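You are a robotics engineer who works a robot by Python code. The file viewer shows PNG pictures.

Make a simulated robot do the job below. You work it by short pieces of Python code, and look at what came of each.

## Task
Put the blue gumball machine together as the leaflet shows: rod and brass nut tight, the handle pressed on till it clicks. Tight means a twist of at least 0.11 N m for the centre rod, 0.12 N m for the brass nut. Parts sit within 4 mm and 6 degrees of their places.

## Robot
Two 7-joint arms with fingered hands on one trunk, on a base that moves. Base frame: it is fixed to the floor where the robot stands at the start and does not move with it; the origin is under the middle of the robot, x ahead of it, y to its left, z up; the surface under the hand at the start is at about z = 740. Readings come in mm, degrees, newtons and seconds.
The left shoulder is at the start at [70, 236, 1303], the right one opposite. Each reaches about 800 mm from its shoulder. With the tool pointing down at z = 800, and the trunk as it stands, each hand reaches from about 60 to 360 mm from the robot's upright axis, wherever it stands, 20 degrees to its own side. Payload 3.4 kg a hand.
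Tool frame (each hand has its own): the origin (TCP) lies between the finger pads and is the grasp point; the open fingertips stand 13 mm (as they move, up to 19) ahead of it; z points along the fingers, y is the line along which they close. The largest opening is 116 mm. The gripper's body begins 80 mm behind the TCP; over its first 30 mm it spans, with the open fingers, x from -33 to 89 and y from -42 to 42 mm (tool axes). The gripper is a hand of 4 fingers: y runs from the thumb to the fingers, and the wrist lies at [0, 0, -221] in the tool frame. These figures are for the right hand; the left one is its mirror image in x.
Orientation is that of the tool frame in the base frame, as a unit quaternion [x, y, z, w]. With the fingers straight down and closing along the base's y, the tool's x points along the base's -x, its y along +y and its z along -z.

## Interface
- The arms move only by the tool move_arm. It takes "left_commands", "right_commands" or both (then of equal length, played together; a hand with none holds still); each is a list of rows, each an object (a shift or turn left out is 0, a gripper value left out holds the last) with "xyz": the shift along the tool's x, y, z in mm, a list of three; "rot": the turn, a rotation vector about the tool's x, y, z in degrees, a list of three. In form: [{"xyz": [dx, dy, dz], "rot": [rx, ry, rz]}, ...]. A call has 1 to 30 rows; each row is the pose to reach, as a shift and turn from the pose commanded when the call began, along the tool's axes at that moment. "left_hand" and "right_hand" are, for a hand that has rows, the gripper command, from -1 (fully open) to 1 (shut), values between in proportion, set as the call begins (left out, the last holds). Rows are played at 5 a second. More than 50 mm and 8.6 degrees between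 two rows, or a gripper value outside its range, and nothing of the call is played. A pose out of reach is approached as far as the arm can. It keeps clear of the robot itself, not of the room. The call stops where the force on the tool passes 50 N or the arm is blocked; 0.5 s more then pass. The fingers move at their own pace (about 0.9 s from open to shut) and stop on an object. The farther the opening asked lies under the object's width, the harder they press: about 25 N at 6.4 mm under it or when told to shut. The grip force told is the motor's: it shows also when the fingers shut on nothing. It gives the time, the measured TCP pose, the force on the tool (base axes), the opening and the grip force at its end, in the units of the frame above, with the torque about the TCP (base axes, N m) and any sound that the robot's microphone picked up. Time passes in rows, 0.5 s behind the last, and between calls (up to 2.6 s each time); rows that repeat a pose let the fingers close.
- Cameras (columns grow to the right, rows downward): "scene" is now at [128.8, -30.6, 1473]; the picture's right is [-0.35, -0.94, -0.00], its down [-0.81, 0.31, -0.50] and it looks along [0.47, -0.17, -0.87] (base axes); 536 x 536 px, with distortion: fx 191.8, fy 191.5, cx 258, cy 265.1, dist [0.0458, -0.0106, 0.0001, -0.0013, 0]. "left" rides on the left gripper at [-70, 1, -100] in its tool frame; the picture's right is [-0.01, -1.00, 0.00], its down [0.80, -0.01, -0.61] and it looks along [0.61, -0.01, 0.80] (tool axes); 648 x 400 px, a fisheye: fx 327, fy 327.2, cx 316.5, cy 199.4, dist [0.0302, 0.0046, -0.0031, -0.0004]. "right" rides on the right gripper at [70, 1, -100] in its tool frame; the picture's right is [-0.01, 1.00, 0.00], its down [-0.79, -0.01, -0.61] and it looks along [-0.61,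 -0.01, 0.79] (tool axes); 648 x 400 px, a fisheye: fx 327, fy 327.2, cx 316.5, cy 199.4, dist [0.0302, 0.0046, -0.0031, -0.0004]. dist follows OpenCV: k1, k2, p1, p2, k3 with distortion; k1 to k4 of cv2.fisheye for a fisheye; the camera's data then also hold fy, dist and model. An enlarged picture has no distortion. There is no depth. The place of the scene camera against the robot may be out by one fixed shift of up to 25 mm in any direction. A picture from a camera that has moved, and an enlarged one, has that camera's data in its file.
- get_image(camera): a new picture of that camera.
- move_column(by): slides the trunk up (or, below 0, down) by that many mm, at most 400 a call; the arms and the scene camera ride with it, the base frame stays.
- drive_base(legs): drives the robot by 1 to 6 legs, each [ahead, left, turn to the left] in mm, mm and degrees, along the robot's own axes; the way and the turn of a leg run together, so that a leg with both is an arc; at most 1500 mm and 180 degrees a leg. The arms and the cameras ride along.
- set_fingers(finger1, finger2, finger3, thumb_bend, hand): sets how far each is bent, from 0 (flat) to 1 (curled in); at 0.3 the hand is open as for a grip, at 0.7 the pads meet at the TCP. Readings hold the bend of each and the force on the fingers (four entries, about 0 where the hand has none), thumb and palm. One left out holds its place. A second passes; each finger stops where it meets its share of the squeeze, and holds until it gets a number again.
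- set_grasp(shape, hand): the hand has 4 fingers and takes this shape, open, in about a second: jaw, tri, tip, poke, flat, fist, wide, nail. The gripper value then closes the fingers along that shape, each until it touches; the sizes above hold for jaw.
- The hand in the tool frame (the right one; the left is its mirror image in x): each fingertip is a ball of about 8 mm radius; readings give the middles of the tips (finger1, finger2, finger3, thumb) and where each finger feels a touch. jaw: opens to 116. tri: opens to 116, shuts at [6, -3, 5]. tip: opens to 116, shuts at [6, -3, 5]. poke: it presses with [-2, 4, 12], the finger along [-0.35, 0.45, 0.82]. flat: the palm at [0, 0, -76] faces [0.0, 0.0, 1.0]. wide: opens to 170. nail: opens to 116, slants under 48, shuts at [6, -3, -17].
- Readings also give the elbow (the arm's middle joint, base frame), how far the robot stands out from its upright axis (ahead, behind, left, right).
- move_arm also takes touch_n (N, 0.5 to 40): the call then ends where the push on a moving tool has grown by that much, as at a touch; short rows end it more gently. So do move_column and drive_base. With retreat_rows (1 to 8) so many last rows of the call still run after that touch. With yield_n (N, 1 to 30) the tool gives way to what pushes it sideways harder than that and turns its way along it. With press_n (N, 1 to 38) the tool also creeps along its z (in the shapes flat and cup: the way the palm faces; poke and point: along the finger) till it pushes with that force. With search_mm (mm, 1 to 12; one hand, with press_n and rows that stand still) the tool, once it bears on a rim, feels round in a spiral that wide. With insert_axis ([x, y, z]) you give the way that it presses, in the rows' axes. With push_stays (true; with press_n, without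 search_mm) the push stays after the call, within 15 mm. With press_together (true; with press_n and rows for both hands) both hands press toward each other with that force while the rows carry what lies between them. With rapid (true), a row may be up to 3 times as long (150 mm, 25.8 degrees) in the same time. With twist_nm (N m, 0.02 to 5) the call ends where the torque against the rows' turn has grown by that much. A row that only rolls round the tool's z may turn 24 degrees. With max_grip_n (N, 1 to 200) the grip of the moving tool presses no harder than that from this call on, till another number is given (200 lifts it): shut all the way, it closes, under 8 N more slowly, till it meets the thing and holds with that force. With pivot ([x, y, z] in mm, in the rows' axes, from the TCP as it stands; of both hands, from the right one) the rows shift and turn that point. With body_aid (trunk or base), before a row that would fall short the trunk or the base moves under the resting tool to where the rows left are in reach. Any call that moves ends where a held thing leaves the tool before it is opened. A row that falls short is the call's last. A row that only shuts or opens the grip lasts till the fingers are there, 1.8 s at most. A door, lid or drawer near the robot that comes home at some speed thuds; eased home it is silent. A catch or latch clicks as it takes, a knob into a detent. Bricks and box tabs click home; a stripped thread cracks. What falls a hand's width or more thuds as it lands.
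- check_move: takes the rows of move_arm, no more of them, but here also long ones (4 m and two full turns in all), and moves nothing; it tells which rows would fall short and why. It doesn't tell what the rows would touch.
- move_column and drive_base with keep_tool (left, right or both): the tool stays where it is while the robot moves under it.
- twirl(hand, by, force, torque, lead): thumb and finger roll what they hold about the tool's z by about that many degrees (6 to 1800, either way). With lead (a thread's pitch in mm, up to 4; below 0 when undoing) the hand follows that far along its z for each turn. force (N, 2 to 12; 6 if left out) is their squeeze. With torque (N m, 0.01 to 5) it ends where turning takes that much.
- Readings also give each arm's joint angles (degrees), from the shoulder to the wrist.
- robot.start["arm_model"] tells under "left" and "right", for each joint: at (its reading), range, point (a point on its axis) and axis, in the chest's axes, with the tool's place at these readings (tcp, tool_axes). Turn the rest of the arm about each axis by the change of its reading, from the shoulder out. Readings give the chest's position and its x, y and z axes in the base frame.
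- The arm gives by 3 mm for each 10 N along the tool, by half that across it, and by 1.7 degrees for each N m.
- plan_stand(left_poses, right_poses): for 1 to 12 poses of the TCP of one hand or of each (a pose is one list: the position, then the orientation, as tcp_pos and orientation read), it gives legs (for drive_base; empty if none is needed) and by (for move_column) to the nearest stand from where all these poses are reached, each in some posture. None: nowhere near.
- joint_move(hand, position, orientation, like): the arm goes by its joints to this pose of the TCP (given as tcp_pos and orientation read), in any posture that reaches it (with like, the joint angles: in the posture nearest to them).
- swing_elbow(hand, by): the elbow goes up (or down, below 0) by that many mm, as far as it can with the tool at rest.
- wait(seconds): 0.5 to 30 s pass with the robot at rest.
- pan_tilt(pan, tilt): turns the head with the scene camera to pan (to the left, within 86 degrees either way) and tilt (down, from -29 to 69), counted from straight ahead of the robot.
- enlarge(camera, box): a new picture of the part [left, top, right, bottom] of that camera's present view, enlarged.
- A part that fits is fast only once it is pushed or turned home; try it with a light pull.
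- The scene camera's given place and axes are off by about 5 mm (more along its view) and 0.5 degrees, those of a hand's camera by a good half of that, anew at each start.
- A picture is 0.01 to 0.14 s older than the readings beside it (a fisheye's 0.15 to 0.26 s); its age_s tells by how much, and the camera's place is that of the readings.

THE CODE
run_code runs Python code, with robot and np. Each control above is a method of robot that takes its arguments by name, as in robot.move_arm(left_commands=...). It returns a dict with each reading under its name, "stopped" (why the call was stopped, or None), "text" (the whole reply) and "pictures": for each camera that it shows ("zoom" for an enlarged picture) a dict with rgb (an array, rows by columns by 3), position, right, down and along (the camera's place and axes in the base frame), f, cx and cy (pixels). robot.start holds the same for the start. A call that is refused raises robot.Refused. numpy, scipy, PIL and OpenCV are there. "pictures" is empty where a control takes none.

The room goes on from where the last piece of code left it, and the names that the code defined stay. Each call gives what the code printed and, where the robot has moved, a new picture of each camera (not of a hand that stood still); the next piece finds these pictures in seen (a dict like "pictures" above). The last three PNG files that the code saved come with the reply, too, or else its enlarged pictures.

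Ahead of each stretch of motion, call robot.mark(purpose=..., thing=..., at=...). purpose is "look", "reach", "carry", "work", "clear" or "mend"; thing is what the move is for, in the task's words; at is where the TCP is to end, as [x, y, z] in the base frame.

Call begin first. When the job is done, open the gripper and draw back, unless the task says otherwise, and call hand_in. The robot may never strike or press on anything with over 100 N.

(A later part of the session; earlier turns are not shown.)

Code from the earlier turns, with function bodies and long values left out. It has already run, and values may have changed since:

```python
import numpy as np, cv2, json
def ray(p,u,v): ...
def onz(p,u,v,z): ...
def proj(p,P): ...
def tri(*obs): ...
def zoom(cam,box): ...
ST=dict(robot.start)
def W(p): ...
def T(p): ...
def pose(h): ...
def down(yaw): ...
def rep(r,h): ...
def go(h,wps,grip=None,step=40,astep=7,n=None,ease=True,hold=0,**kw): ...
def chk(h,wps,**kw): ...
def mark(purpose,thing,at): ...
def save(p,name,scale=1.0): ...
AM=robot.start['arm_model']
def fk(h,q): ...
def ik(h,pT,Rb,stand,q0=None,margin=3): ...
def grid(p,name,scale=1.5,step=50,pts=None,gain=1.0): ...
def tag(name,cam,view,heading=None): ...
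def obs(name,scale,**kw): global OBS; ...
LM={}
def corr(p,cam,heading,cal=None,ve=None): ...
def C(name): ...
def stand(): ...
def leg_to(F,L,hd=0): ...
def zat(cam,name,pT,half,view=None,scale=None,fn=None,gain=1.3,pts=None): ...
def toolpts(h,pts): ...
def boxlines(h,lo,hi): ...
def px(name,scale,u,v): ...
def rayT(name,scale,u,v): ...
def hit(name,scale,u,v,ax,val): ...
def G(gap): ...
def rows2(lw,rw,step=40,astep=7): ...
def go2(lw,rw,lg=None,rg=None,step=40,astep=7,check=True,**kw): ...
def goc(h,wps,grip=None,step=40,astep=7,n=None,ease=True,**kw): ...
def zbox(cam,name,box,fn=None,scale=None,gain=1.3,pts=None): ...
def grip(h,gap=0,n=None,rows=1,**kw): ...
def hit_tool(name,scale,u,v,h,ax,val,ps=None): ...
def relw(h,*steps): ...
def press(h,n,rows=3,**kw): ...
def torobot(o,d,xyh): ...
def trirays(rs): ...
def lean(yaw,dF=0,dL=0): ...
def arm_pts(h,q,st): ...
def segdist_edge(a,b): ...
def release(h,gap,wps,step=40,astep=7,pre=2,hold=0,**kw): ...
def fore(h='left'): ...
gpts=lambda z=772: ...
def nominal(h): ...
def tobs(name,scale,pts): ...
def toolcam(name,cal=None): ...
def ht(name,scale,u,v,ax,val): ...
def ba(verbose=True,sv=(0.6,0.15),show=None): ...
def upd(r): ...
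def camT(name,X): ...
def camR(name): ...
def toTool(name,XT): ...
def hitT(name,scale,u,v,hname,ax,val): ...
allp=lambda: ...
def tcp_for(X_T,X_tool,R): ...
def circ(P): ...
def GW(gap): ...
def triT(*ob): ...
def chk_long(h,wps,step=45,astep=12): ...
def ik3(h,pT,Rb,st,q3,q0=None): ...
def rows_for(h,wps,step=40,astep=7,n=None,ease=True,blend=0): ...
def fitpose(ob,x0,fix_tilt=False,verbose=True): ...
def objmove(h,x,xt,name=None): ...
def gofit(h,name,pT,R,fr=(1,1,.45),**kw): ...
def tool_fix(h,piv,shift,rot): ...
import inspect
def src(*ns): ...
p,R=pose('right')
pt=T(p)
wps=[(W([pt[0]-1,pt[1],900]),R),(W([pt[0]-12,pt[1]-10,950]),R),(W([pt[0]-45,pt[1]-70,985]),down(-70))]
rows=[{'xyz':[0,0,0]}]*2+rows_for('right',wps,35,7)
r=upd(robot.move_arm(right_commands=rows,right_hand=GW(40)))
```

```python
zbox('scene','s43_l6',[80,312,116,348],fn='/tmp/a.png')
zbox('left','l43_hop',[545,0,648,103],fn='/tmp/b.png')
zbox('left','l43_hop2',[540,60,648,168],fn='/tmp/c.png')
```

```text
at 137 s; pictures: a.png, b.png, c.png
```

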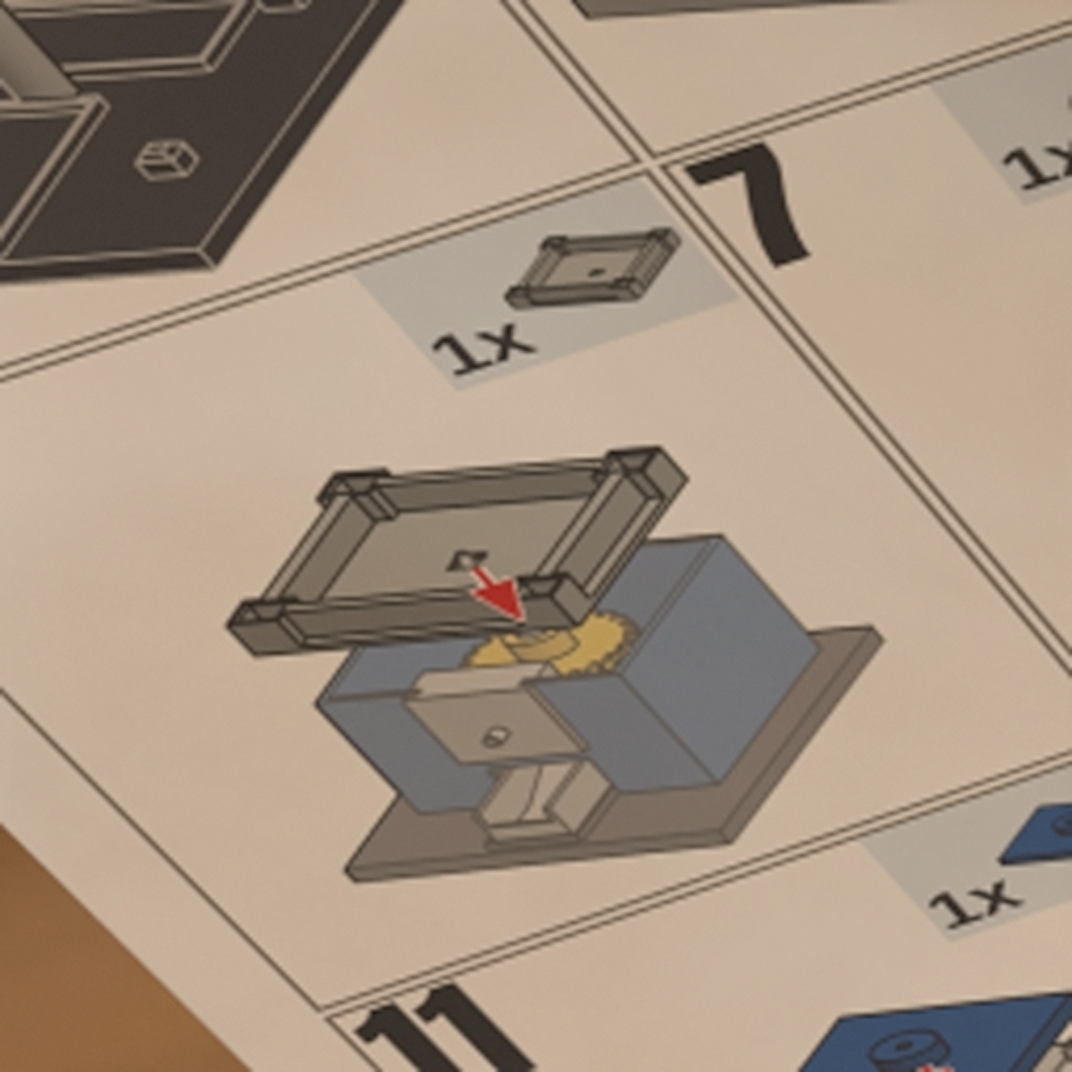

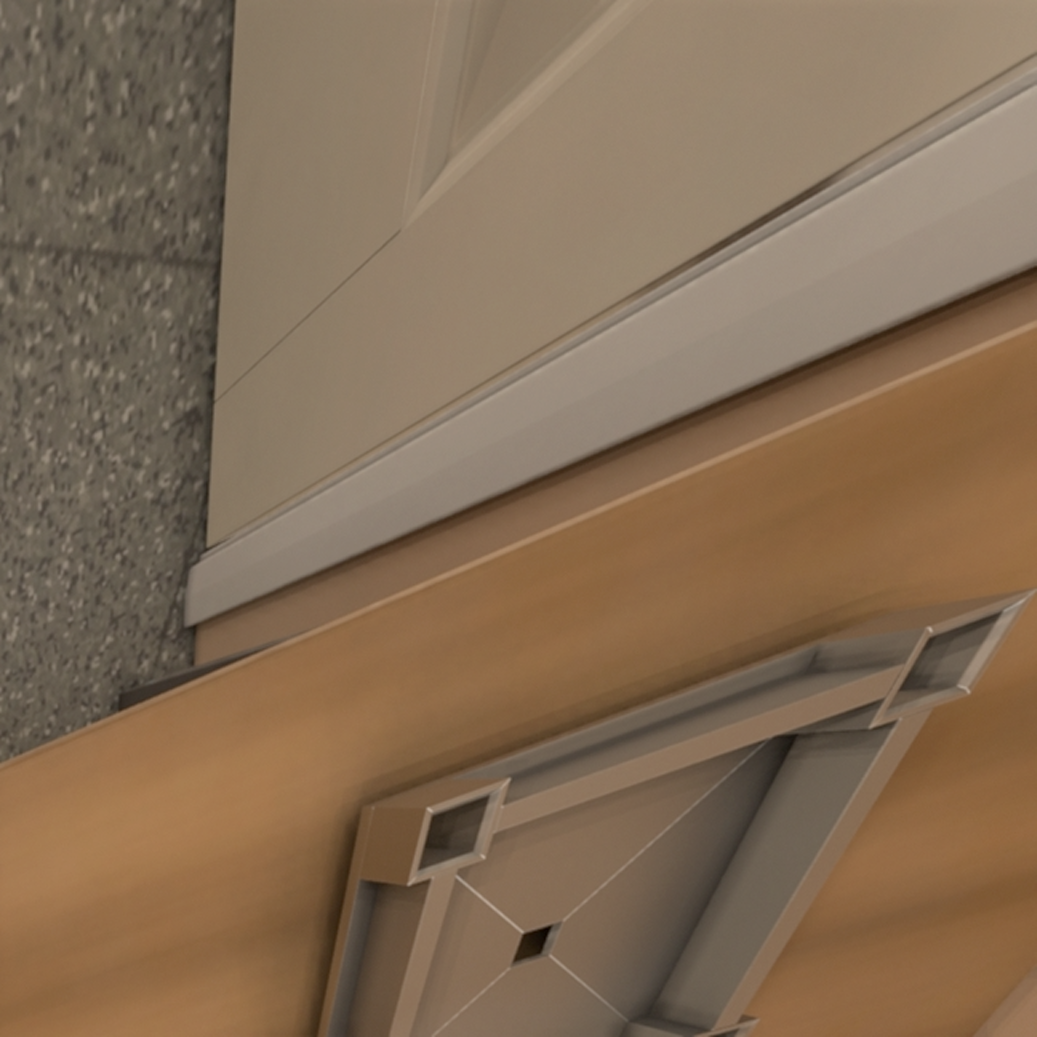

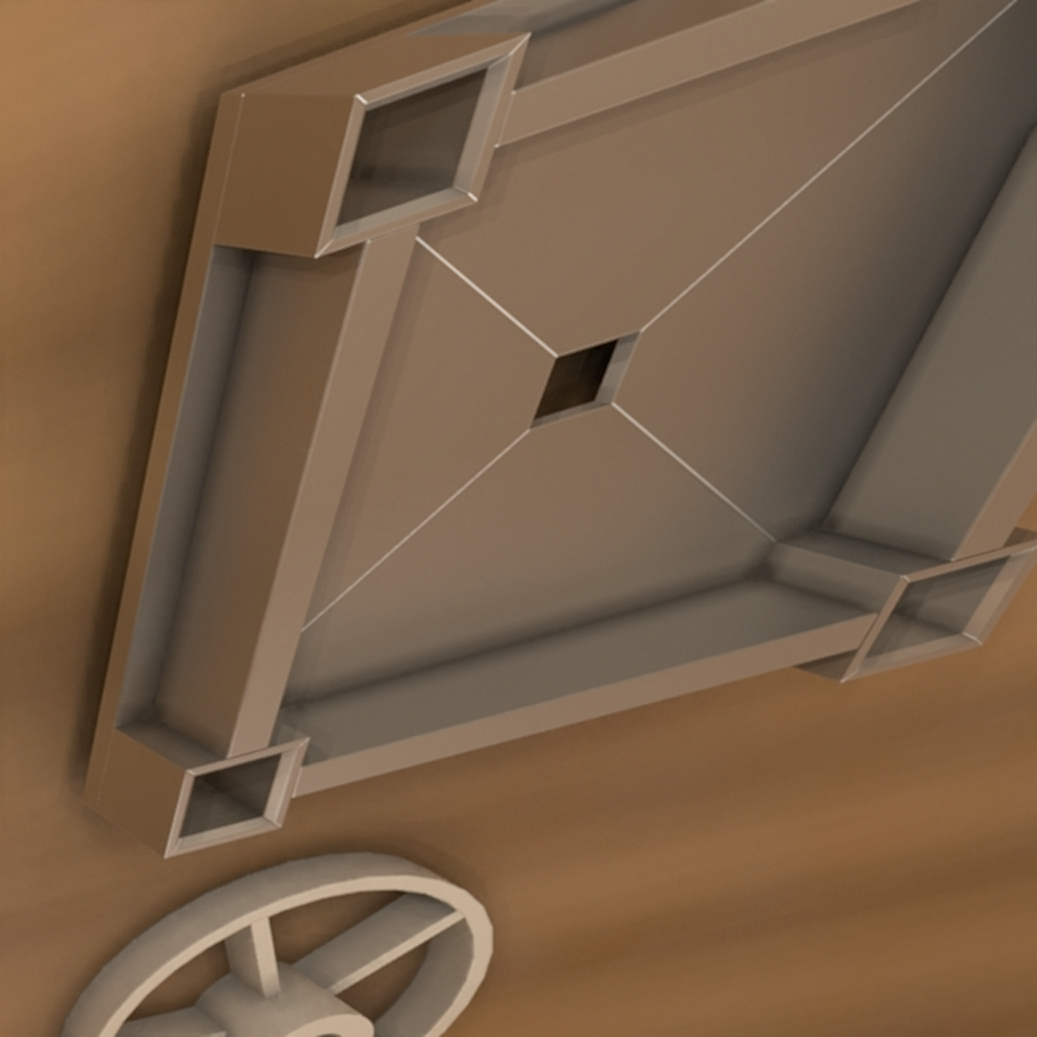

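```python
grid(C('l25_hop'),'/tmp/a.png',1.6,gain=1.3)
grid(C('s25_left'),'/tmp/b.png',2,gain=1.3)
grid(C('s0_left'),'/tmp/c.png',2,gain=1.3)
for n in ['l25_hop','s25_left','s0_left','l0_left','l43_hop2']: print(n,T(C(n)['position']))
```

```text
l25_hop [ 319.17  337.54 1024.07]
s25_left [ 307.56 -138.94 1488.16]
s0_left [ 125.25   15.1  1488.79]
l0_left [ 224.32  490.96 1144.85]
l43_hop2 [ 318.3   337.85 1012.77]
at 137 s; pictures: a.png, b.png, c.png
```

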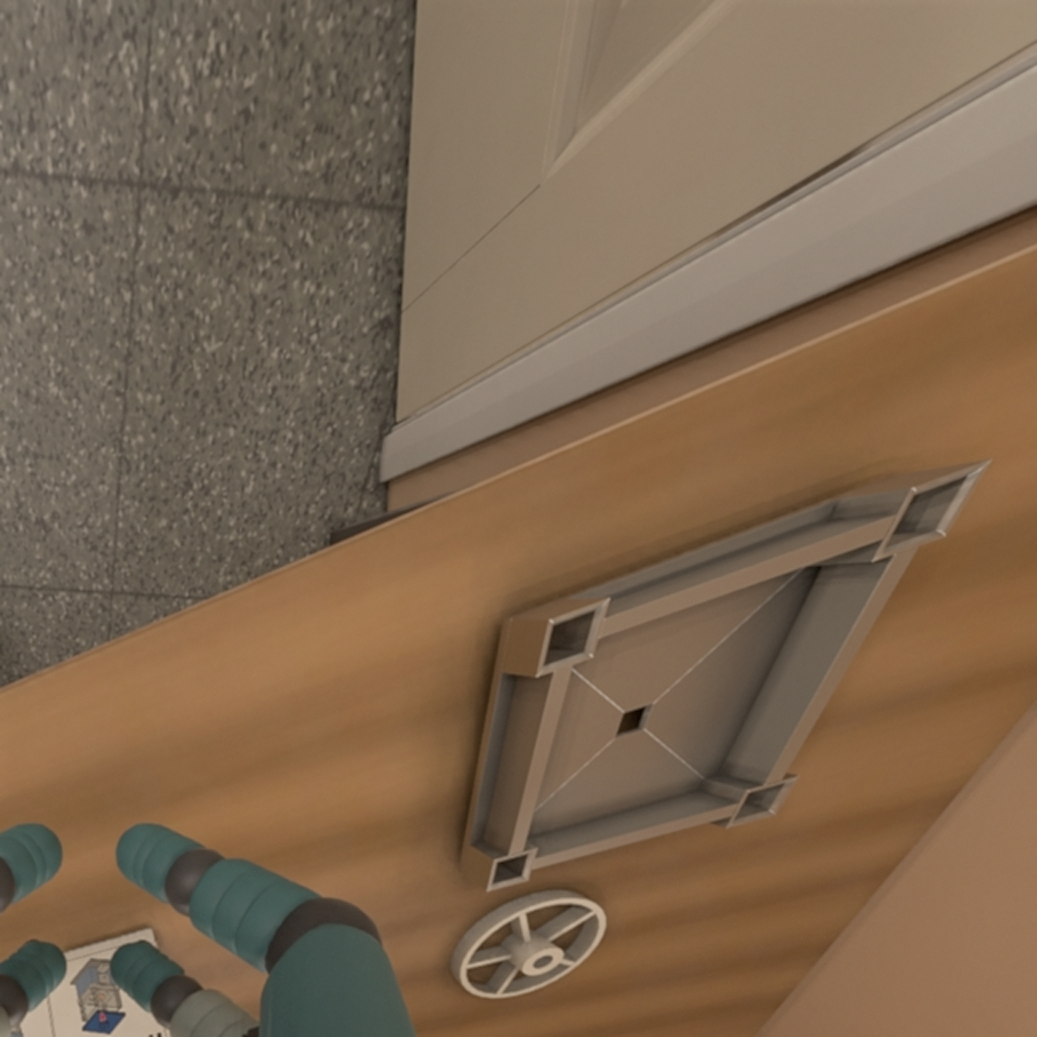

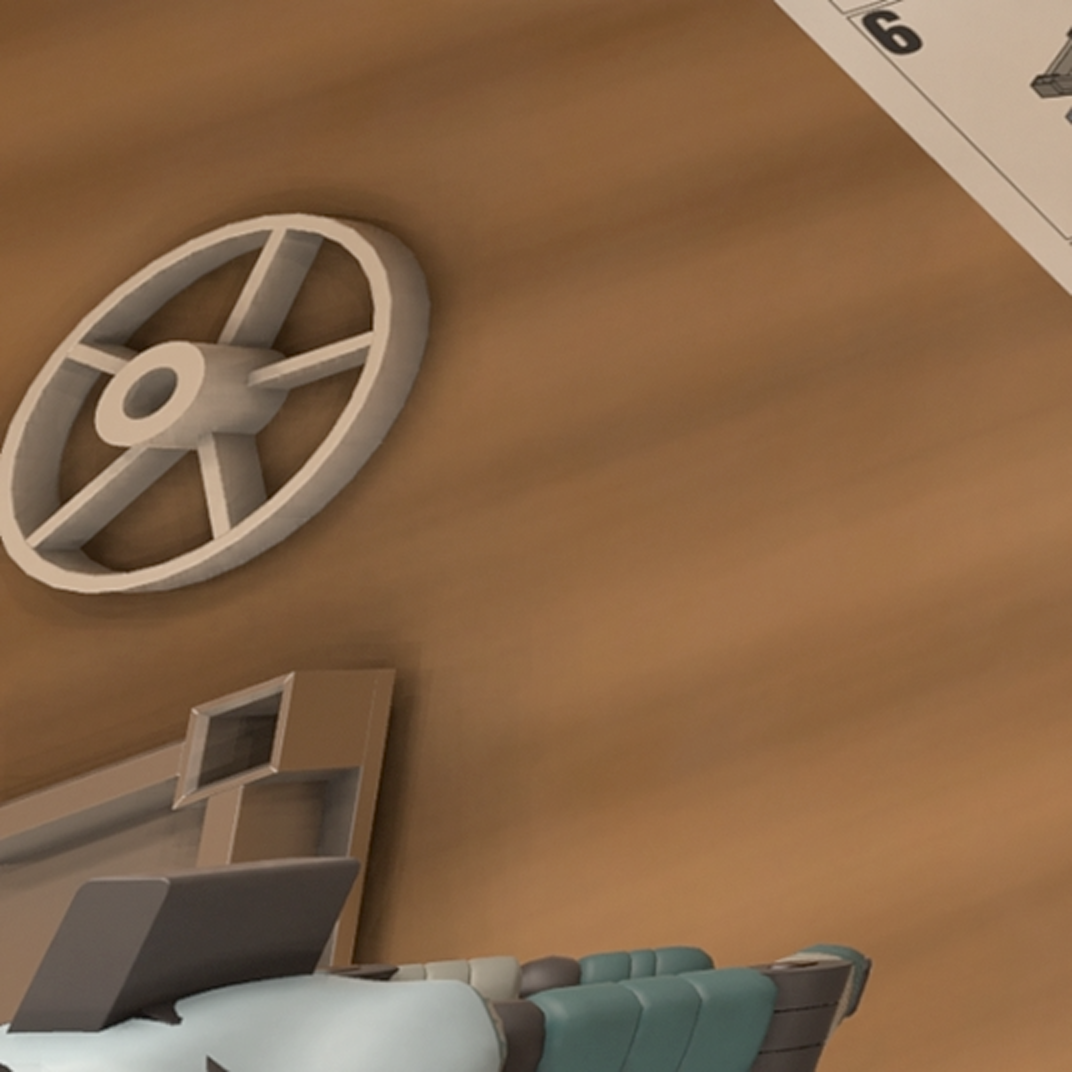

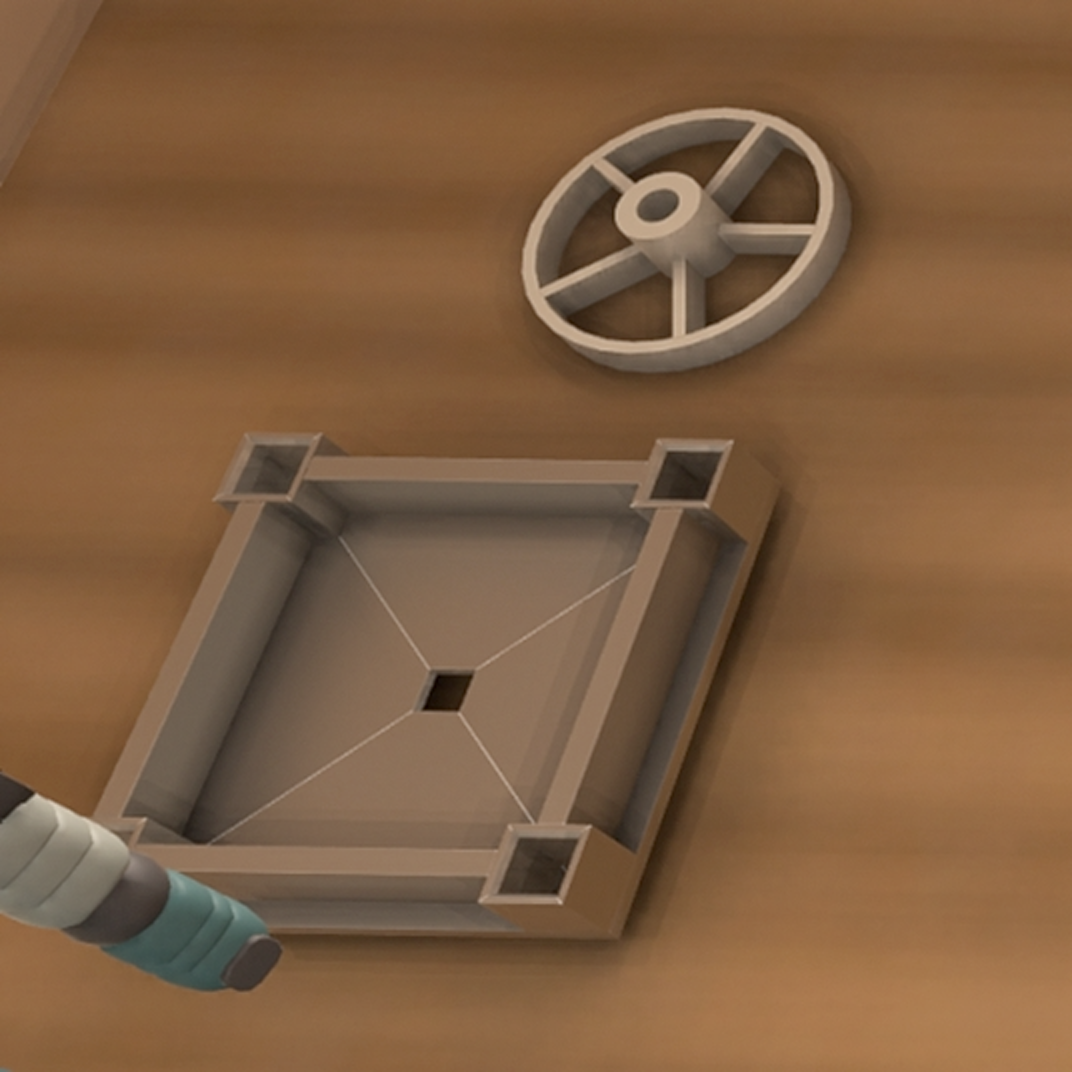

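```python
obs('s0_left',2,tFL_fl=(245,434),tFL_fr=(321,434),tFL_nr=(290,500),tFR_fl=(658,440),tFR_fr=(733,441),tFR_nr=(707,506),tFR_nl=(632,505),tNR_fl=(510,825),tNR_fr=(591,826),tNR_nr=(563,903),tNR_nl=(481,901),th_fl=(429,669),th_fr=(476,670),th_nr=(460,712),th_nl=(413,711),tb_nr=(620,939),tb_fr=(781,487),w_top=(658,205))
obs('l43_hop2',1.6,tNR_nr=(358,96),tNR_nl=(529,34),tNR_fl=(474,197),tNR_fr=(316,256),tFR_nr=(190,771),tFR_nl=(308,738),tFR_fl=(280,825),tFR_fr=(166,856),tFL_nr=(905,578),tFL_fr=(843,681),tFL_fl=(980,642),th_nr=(556,356),th_nl=(640,330),th_fl=(612,403),th_fr=(530,429),tb_nr=(221,94),tb_fr=(85,803))
obs('s25_left',2,tFR_fl=(192,709),tFR_fr=(294,673),tFR_nr=(276,770),tFR_nl=(173,808),tb_fr=(395,669),w_top=(150,393))
obs('l25_hop',1.6,w_top=(543,961))
ba(sv=(1.1,0.15),show=['tF','tN','th','tb','w_'])
z=np.mean([LM[k][2] for k in LM if k[:2] in('tF','tN')]);print(z)
for nm,uv in dict(nr=(930,628),nl=(1034,590),fl=(968,690),fr=(871,727)).items(): print('NL',nm,hit('l43_hop',1.6,*uv,2,z))
# wall top corners (right wall) and floor
print('wall',triT(('l43_hop2',1.6,(368,241)),('s0_left',2,(567,825))), )
print([hit('l43_hop2',1.6,*uv,2,z).round(1) for uv in[(368,241),(418,225),(227,757),(270,748),(514,92),(498,146)]])
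```

```text
rms 0.64 {'right': array([-1.83, -2.51,  1.53,  0.08,  0.37, -0.2 ]), 'left': array([-1.15,  4.27, -0.44, -0.04, -0.03,  0.46]), 'scene': array([ 0.38, -0.33, -2.39, -0.49, -0.11, -0.13, -4.88, -2.82, 13.72])}
out [('l0_chute', 'A_fl', array([ 3.94, -2.47])), ('l0_chute', 'c_fr', array([1.83, 2.61])), ('r1_chute', 'A_nr', array([0.02, 2.87])), ('r3_base', 'p_nr', array([4.22, 0.56])), ('r3_base', 'p_fr', array([4.85, 0.48])), ('r6_far', 'p_fr', array([-0.47, -3.06])), ('s0_base', 'B_fr', array([-2.67, -0.5 ])), ('s13_base', 'B_nl', array([-2.29,  1.38])), ('s36_box', 'nut_top', array([1.12, 1.99])), ('s37_box', 'lid_nl', array([-0.42,  5.34]))]
  tFL_fl [540.9 683.5 771.4]
  tFL_fr [540.4 659.2 772.9]
  tFL_nr [517.7 659.3 773.2]
  tFR_fl [539.1 557.  773.7]
  tFR_fr [539.3 534.4 773.7]
  tFR_nr [516.9 534.9 773.6]
  tFR_nl [516.2 556.5 774.5]
  tNR_fl [414.4 556.2 774.5]
  tNR_fr [415.  533.8 774.7]
  tNR_nr [391.4 531.6 777.7]
  tNR_nl [391.5 554.1 777.5]
  th_fl [474.2 617.  749.4]
  th_fr [473.2 601.5 751.3]
  th_nr [459.1 600.9 751.8]
  th_nl [460.2 616.2 750. ]
  tb_nr [392.3 534.  747.2]
  tb_fr [539.3 533.9 747.5]
  w_top [631.9 593.5 763.4]
774.3172633028756
NL nr [392.97 658.19 774.32]
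NL nl [392.89 679.81 774.32]
NL fl [414.24 679.28 774.32]
NL fr [415.39 657.82 774.32]
wall (array([412.7, 535.7, 781.3]), [0.2, 0.2])
[array([415.7, 541.7, 774.3]), array([415.8, 548.9, 774.3]), array([515.3, 541.2, 774.3]), array([516.1, 549.4, 774.3]), array([400.2, 557.5, 774.3]), array([407.6, 557.6, 774.3])]
at 137 s; pictures: none, as the robot has not moved
```

```python
print([hit('l43_hop',1.6,*uv,2,0).round() for uv in[(234,0),(208,545),(190,565),(186,625),(195,665)]])
print([hit('l43_hop',1.6,*uv,2,740.5).round() for uv in[(0,770),(300,634),(1036,320)]])
print(ST['stands out'],ST['trunk travel left (down, up)'],AM['left']['range'])
def tryik(h,pT,R,st,q0=None):
    q,e=ik(h,pT,R,st,q0);a=arm_pts(h,q,st)
    print(np.round(st).tolist(),'err',round(e,1),'q',q.round().tolist(),'elbow',a[1].round().tolist(),'d',np.linalg.norm(a[2]-a[0]).round())
    return q
for yaw in (90,270):
  for st in [(120,150,1294,0),(120,200,1294,0),(100,100,1294,0),(150,60,1294,0),(150,100,1294,20)]:
    print(yaw,end=' ');tryik('left',(404,607.5,766),lean(yaw,-8,0),st)
for st in [(120,150,1294,0),(150,60,1294,0),(180,0,1294,0)]:
    print('right wall',end=' ');tryik('left',(466,545,766),lean(180,0,-8),st)
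for yaw in (90,270):
  for st in [(120,-300,1294,0),(120,-400,1294,0),(150,-250,1294,0),(150,-200,1294,0)]:
    for z in(872,945):
      print('place',yaw,z,end=' ');tryik('left',(495,-210,z),lean(yaw,-8,0),st)
```

```text
[array([-50., 864.,   0.]), array([265., 866.,   0.]), array([275., 848.,  -0.]), array([325., 846.,   0.]), array([367., 858.,   0.])]
[array([337., 412., 740.]), array([335., 509., 740.]), array([336., 685., 740.])]
[343.0, 263.0, 555.0, 513.0] [-799.0, 141.0] [[-66.0, 170.0], [-23.0, 147.0], [-147.0, 147.0], [2.0, 144.0], [-164.0, 164.0], [-115.0, 115.0], [-172.0, 172.0]]
90 [120, 150, 1294, 0] err 0.0 q [38.0, 84.0, -98.0, 98.0, -121.0, 26.0, 34.0] elbow [221.0, 656.0, 1245.0] d 422.0
90 [120, 200, 1294, 0] err 0.0 q [39.0, 81.0, -98.0, 105.0, -134.0, 32.0, 50.0] elbow [228.0, 704.0, 1236.0] d 398.0
90 [100, 100, 1294, 0] err 0.0 q [37.0, 82.0, -94.0, 87.0, -100.0, 26.0, 11.0] elbow [206.0, 605.0, 1240.0] d 459.0
90 [150, 60, 1294, 0] err 0.0 q [31.0, 87.0, -95.0, 85.0, -85.0, 19.0, -5.0] elbow [238.0, 570.0, 1256.0] d 464.0
90 [150, 100, 1294, 20] err 0.0 q [49.0, 64.0, -94.0, 83.0, -108.0, 40.0, 7.0] elbow [153.0, 603.0, 1196.0] d 471.0
270 [120, 150, 1294, 0] err 28.4 q [77.0, 79.0, -144.0, 90.0, -70.0, 14.0, 169.0] elbow [249.0, 653.0, 1256.0] d 450.0
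270 [120, 200, 1294, 0] err 42.6 q [76.0, 77.0, -144.0, 93.0, -67.0, 12.0, 169.0] elbow [259.0, 700.0, 1252.0] d 439.0
270 [100, 100, 1294, 0] err 12.3 q [78.0, 77.0, -144.0, 83.0, -69.0, 17.0, 169.0] elbow [239.0, 601.0, 1255.0] d 471.0
270 [150, 60, 1294, 0] err 1.7 q [77.0, 85.0, -144.0, 85.0, -75.0, 15.0, 169.0] elbow [252.0, 569.0, 1262.0] d 466.0
270 [150, 100, 1294, 20] err 14.3 q [81.0, 54.0, -144.0, 78.0, -68.0, 22.0, 169.0] elbow [220.0, 602.0, 1244.0] d 485.0
right wall [120, 150, 1294, 0] err 0.0 q [41.0, 67.0, -89.0, 94.0, -125.0, 54.0, 132.0] elbow [275.0, 629.0, 1194.0] d 435.0
right wall [150, 60, 1294, 0] err 0.0 q [39.0, 76.0, -90.0, 89.0, -117.0, 44.0, 119.0] elbow [276.0, 556.0, 1220.0] d 451.0
right wall [180, 0, 1294, 0] err 0.0 q [37.0, 81.0, -92.0, 84.0, -108.0, 37.0, 107.0] elbow [291.0, 503.0, 1234.0] d 468.0
place 90 872 [120, -300, 1294, 0] err 0.0 q [60.0, 36.0, -97.0, 111.0, -130.0, 76.0, 83.0] elbow [393.0, 75.0, 1173.0] d 374.0
place 90 945 [120, -300, 1294, 0] err 0.0 q [68.0, 38.0, -93.0, 120.0, -121.0, 83.0, 84.0] elbow [402.0, 86.0, 1207.0] d 340.0
place 90 872 [120, -400, 1294, 0] err 0.0 q [58.0, 55.0, -95.0, 118.0, -130.0, 70.0, 71.0] elbow [338.0, 47.0, 1197.0] d 346.0
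place 90 945 [120, -400, 1294, 0] err 0.0 q [64.0, 60.0, -90.0, 127.0, -121.0, 78.0, 71.0] elbow [334.0, 59.0, 1224.0] d 309.0
place 90 872 [150, -250, 1294, 0] err 0.0 q [59.0, 27.0, -99.0, 111.0, -132.0, 80.0, 90.0] elbow [436.0, 86.0, 1159.0] d 376.0
place 90 945 [150, -250, 1294, 0] err 0.0 q [68.0, 28.0, -95.0, 119.0, -123.0, 87.0, 93.0] elbow [451.0, 93.0, 1195.0] d 342.0
place 90 872 [150, -200, 1294, 0] err 0.0 q [60.0, 16.0, -99.0, 103.0, -131.0, 81.0, 93.0] elbow [449.0, 88.0, 1154.0] d 404.0
place 90 945 [150, -200, 1294, 0] err 0.0 q [68.0, 18.0, -95.0, 111.0, -121.0, 88.0, 96.0] elbow [467.0, 94.0, 1192.0] d 373.0
place 270 872 [120, -300, 1294, 0] err 0.0 q [49.0, 36.0, -85.0, 111.0, 44.0, -82.0, 77.0] elbow [368.0, 75.0, 1139.0] d 374.0
place 270 945 [120, -300, 1294, 0] err 129.4 q [102.0, 40.0, -144.0, 106.0, -27.0, 20.0, 169.0] elbow [407.0, 103.0, 1316.0] d 395.0
place 270 872 [120, -400, 1294, 0] err 104.5 q [92.0, 54.0, -144.0, 100.0, -43.0, 20.0, 169.0] elbow [363.0, 49.0, 1277.0] d 414.0
place 270 945 [120, -400, 1294, 0] err 0.0 q [-60.0, 144.0, 29.0, 127.0, 75.0, -42.0, 88.0] elbow [398.0, -13.0, 1387.0] d 310.0
place 270 872 [150, -250, 1294, 0] err 0.0 q [42.0, 27.0, -82.0, 111.0, 38.0, -90.0, 80.0] elbow [393.0, 86.0, 1106.0] d 376.0
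place 270 945 [150, -250, 1294, 0] err 0.0 q [52.0, 28.0, -81.0, 119.0, 48.0, -97.0, 85.0] elbow [422.0, 91.0, 1142.0] d 342.0
place 270 872 [150, -200, 1294, 0] err 0.0 q [35.0, 15.0, -75.0, 103.0, 30.0, -95.0, 76.0] elbow [380.0, 83.0, 1077.0] d 404.0
place 270 945 [150, -200, 1294, 0] err 0.0 q [44.0, 15.0, -74.0, 111.0, 40.0, -104.0, 82.0] elbow [411.0, 84.0, 1104.0] d 373.0
at 137 s; pictures: none, as the robot has not moved
```

```python
Rg=lean(90,-8,0)
pg=np.array([404.6,607,766.5])
pre=pg-T(Rg.apply([0,0,1]))*38
mark('reach','grey tray',W(pg))
r=upd(robot.drive_base(legs=[leg_to(150,60,0)]));print(r['stopped'],stand(),T(pose('left')[0]),T(pose('right')[0]))
r=goc('left',[(W([385,570,865]),lean(115,-5,0)),(W(pre),Rg)],grip=G(32),step=40,astep=8,hold=1)
zbox('left','l44_hop',[150,0,500,350],fn='/tmp/a.png')
zat('scene','s44_hop',(500,600,770),50,fn='/tmp/b.png')
```

```text
None [ 156.18   61.64 1291.8     0.  ] [353.09 485.42 910.7 ] [429.76 -94.98 977.3 ]
[left] t=142.5 stop=None T=[399.85 602.5  805.1 ] yaw=90.2 zax=[0.141, 0.005, -0.99] F=[ 0.2  -0.24  0.  ] tq=[-0.02 -0.01  0.01] gap=31.6 gf=0.0 ff=[0.1, 0.0, 0.1, 0.0, 0.0, 0.0] q=[30.0, 96.2, -92.2, 96.1, -90.8, 19.7, 0.7]
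    left joints allow a turn about the tool's z of: [170.0, -170.0]
at 143 s; pictures: scene, right, left, a.png, b.png
```

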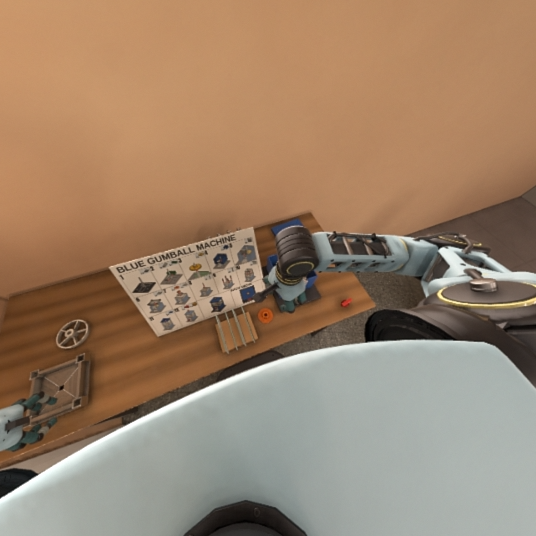

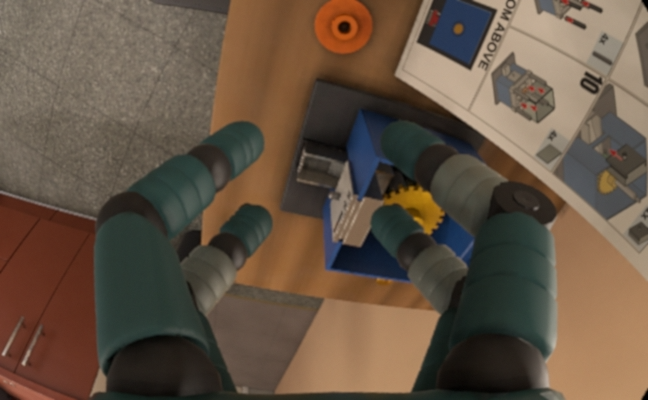

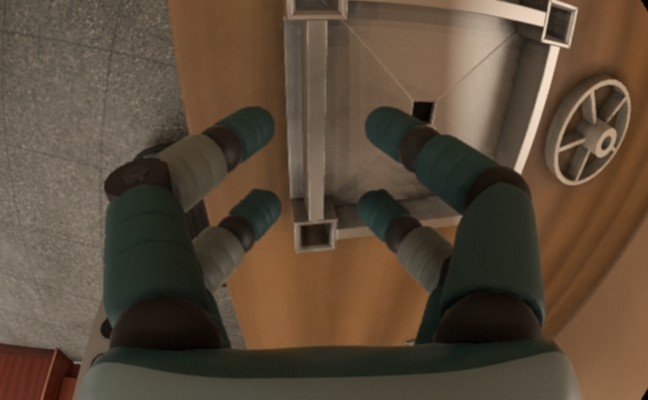

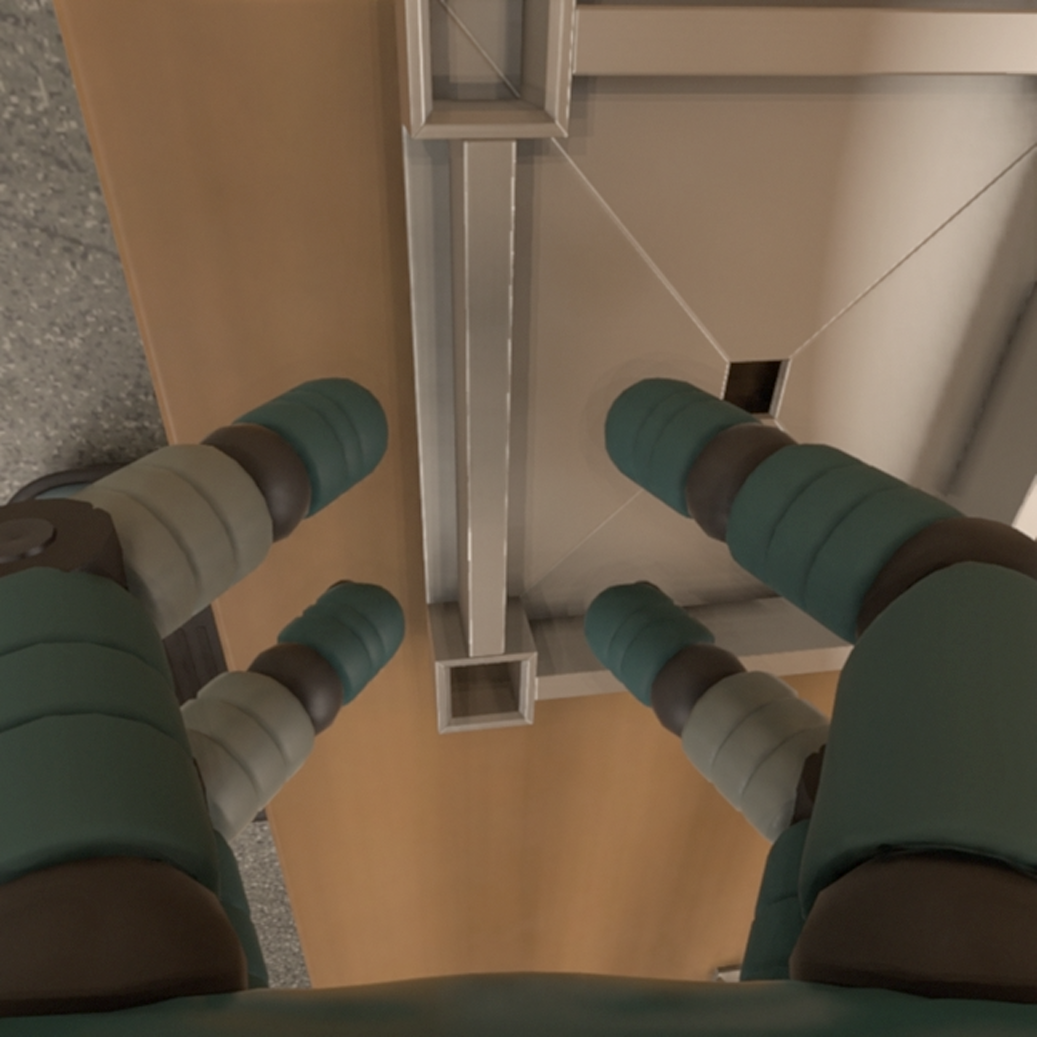

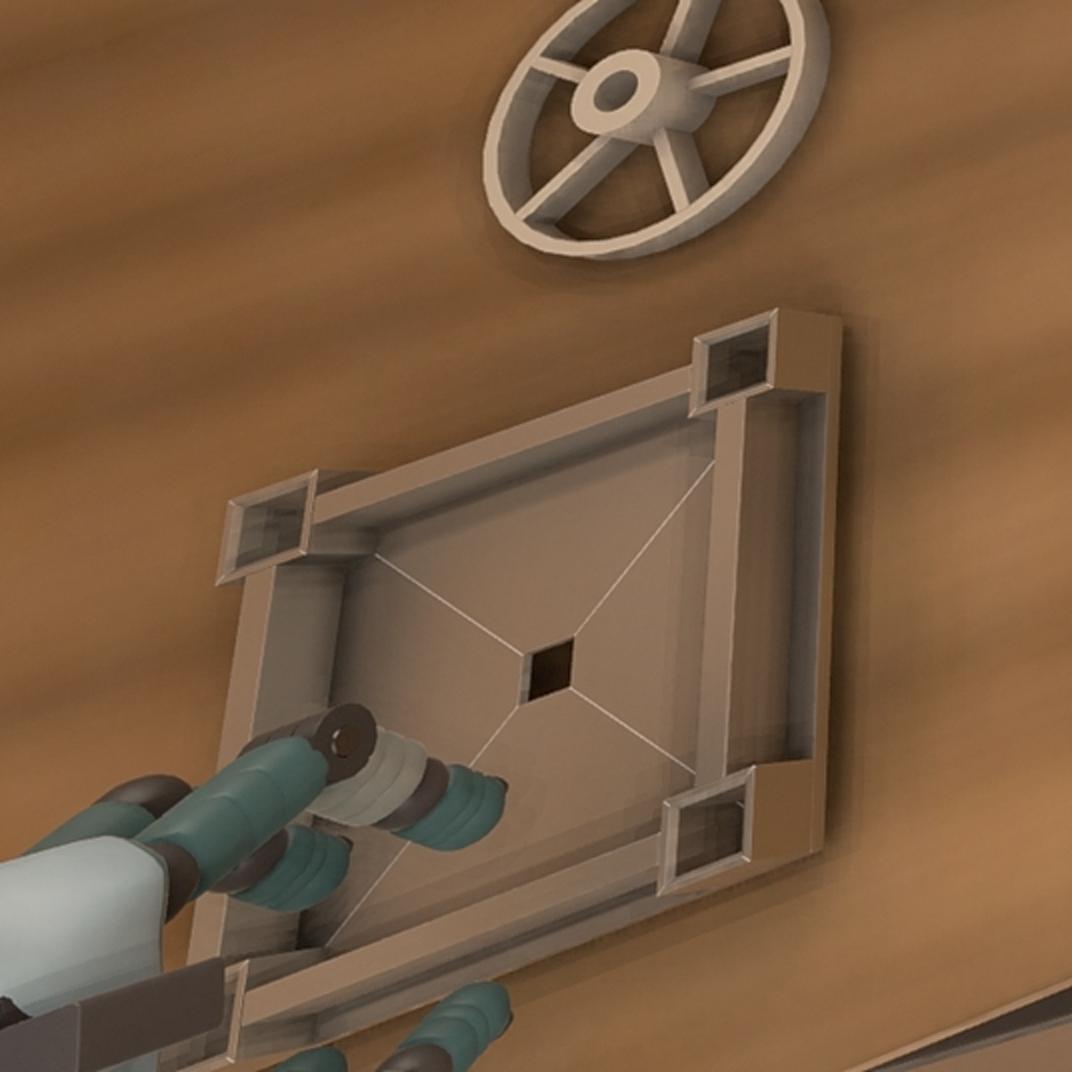

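```python
obs('s44_hop',2,tFL_fl=(230,501),tFL_fr=(317,470),tFL_nr=(305,553),tFL_nl=(216,585),tFR_fl=(694,339),tFR_fr=(777,309),tFR_nr=(773,387),tFR_nl=(689,417),tNR_fl=(663,800),tNR_fr=(755,766),tNR_nr=(750,860),tNR_nl=(657,894),tNL_fr=(249,960),tNL_nr=(235,1062),th_fl=(524,656),th_fr=(575,635),th_nr=(571,687),th_nl=(519,706),tb_nr=(823,851),tb_fr=(842,316),w_top=(616,92))
obs('l44_hop',1.6,tNL_nr=(411,138),tNL_fr=(568,137),tNR_nl=(435,658),tNR_fl=(536,653),tNR_fr=(533,723),tNR_nr=(440,733),th_nl=(728,360),th_fl=(790,359))
zbox('left','l44_w',[470,0,648,178],fn='/tmp/a.png')
zat('scene','s44_glass',(450,50,810),36,fn='/tmp/b.png')
zbox('right','r44_cap',[290,0,400,110],fn='/tmp/c.png')
```

```text
at 143 s; pictures: a.png, b.png, c.png
```

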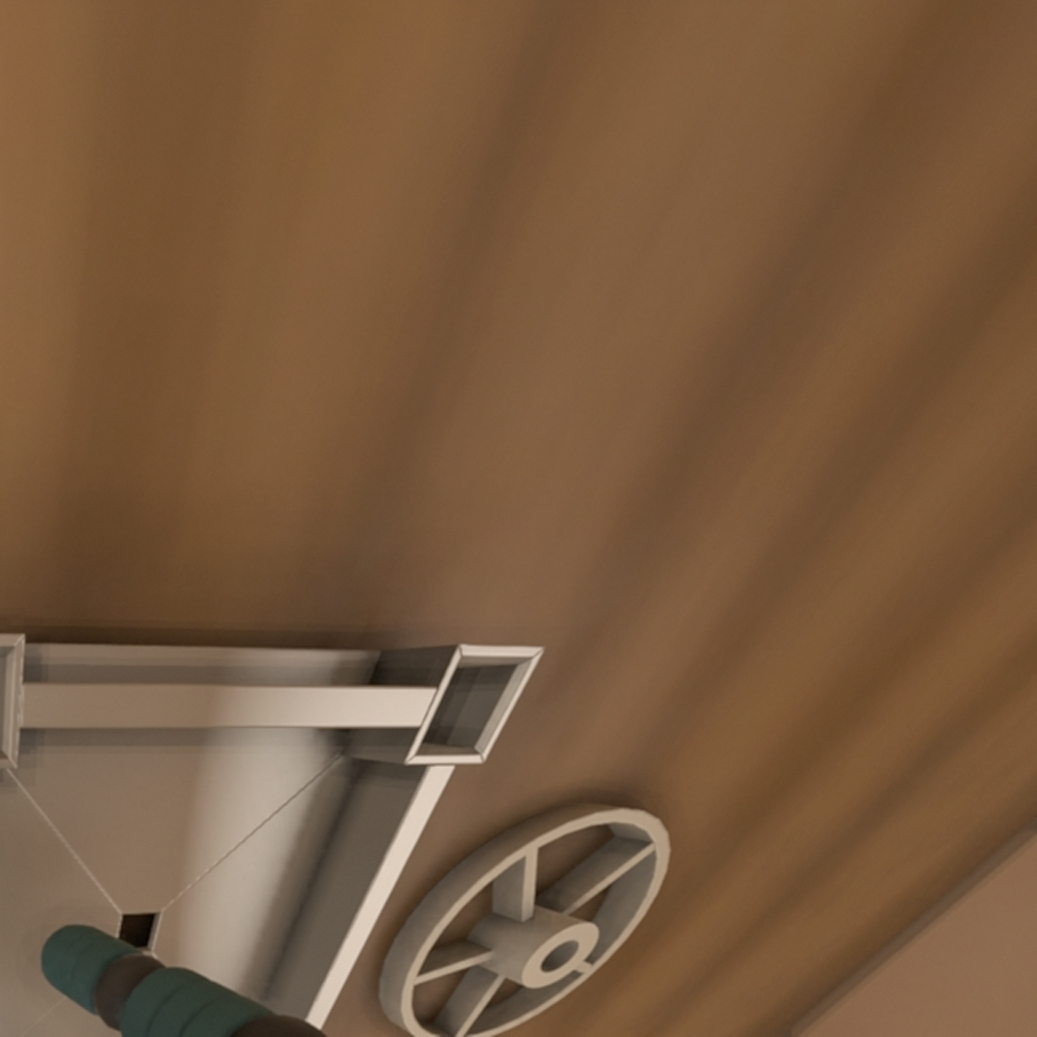

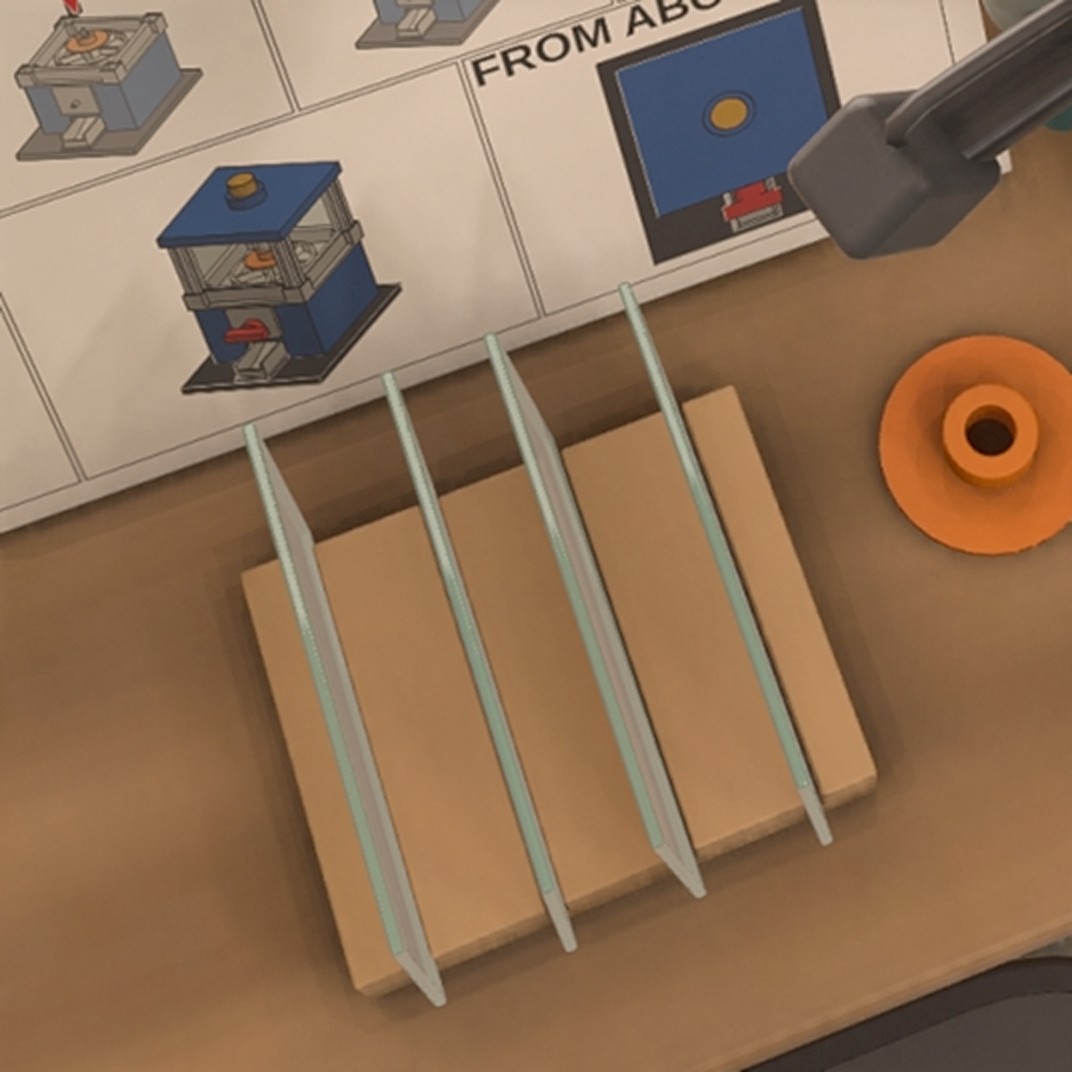

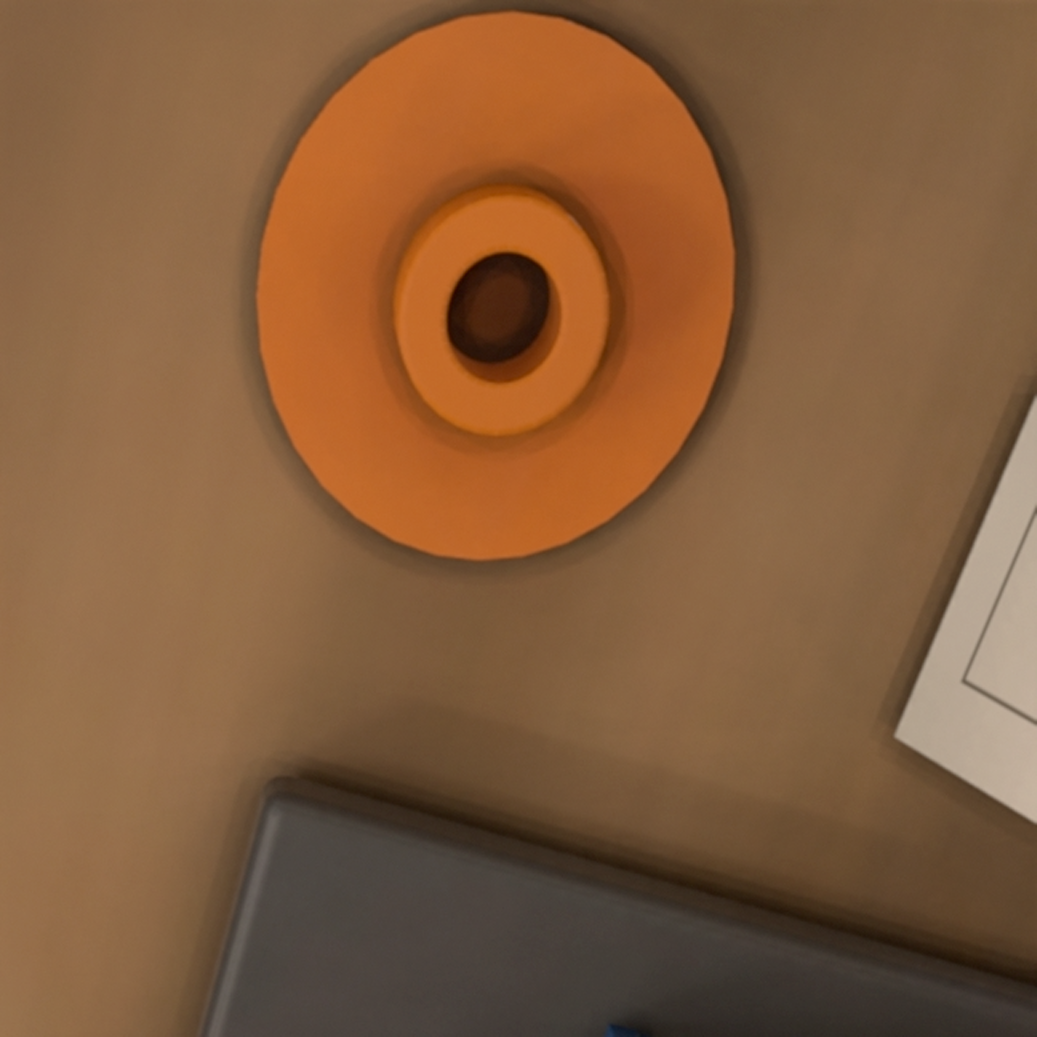

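```python
obs('l44_w',1.6,tNL_fl=(24,634),tFL_nl=(460,645),tFL_fl=(543,647),tFL_fr=(484,763),tFL_nr=(406,764),w_top=(560,953),th_nl=(122,913),th_fl=(161,911))
obs('l43_hop',1.6,tNL_nr=(930,628),tNL_nl=(1034,590),tNL_fl=(968,690),tNL_fr=(871,727))
obs('s44_glass',2,orange_top=(990,430))
obs('r44_cap',1.6,orange_top=(504,316))
ba(sv=(1.1,0.15),verbose=False)
for k in LM:
    if k[:2] in('tF','tN','th','tb','w_','or'): print(k,LM[k].round(1))
print('hand fitted',camT('l44_hop',[0,0,0]),'read',T(pose('left')[0]))
print([toTool('l44_hop',LM[k]).round(1) for k in('tNL_nr','tNL_fr','tNR_nl','tNR_fl')])
print(ST['left_fingertips'])
```

```text
orange_top [448.1 -64.7 755.1]
tFL_fl [537.9 679.4 775.3]
tFL_fr [538.  656.5 775.9]
tFL_nr [515.3 656.4 776.1]
tFR_fl [538.  556.2 774.9]
tFR_fr [538.2 533.6 774.9]
tFR_nr [515.6 533.9 775. ]
tFR_nl [515.2 555.7 775.7]
tNR_fl [413.8 555.6 775.7]
tNR_fr [414.1 532.9 775.8]
tNR_nr [391.3 533.  776.1]
tNR_nl [391.6 556.2 775.3]
th_fl [471.3 612.9 753.9]
th_fr [471.6 599.6 753.7]
th_nr [457.7 599.2 754. ]
th_nl [457.9 613.  753.5]
tb_nr [390.3 530.6 752.1]
tb_fr [538.3 533.2 748.6]
w_top [630.9 593.3 763.8]
tFL_nl [515.3 679.4 775.8]
tNL_fr [414.3 656.4 776. ]
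tNL_nr [391.3 656.5 775.9]
tNL_fl [414.1 679.7 775.1]
hand fitted [399.94 602.54 805.16] read [399.85 602.5  805.1 ]
[array([-53.9,  12.5,  28. ]), array([-53.8, -10.3,  31.1]), array([46.4, 12.6, 28.2]), array([47.1, -9.4, 31. ])]
[[-18.9, 24.4, 4.8], [19.1, 24.2, 4.9], [19.5, -24.3, 4.0], [-19.1, -23.9, 5.3]]
at 143 s; pictures: none, as the robot has not moved
```

```python
TC0=np.array([464.7,606.2,775.6])
pg=np.array([402.1,606.2,769.7])
r=gofit('left','l44_hop',pg,Rg,step=12,touch_n=6)
r=grip('left',0,200,rows=3)
zbox('left','l45_hop',[300,0,648,348],fn='/tmp/a.png')
zat('scene','s45_hop',(460,600,770),45,fn='/tmp/b.png')
```

```text
d [  2.16   3.66 -35.46]
[left] t=144.4 stop=None T=[400.3 607.4 770. ] yaw=89.6 zax=[0.138, -0.003, -0.99] F=[-0.47 -0.18 -0.3 ] tq=[ 0.02 -0.02  0.01] gap=31.6 gf=0.0 ff=[0.0, 0.1, 0.0, 0.0, 0.0, 0.0] q=[28.7, 89.3, -93.2, 87.6, -84.4, 17.5, -6.1]
    left joints allow a turn about the tool's z of: [170.0, -180.0]
[left] t=146.4 stop=None T=[400.1  607.65 769.5 ] yaw=89.5 zax=[0.135, -0.001, -0.991] F=[-0.31 -1.41  0.  ] tq=[-0.01  0.1  -0.01] gap=2.8 gf=25.1 ff=[22.9, 23.5, 22.1, 0.0, 24.1, 0.0] q=[28.7, 89.2, -93.2, 87.5, -84.7, 17.7, -5.9]
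    left joints allow a turn about the tool's z of: [170.0, -180.0]
   tips [[-19.5, 9.2, 3.6], [18.1, 9.1, 4.3], [18.5, -9.5, 3.7], [-19.0, -8.2, 3.5]]
at 146 s; pictures: scene, left, a.png, b.png
```

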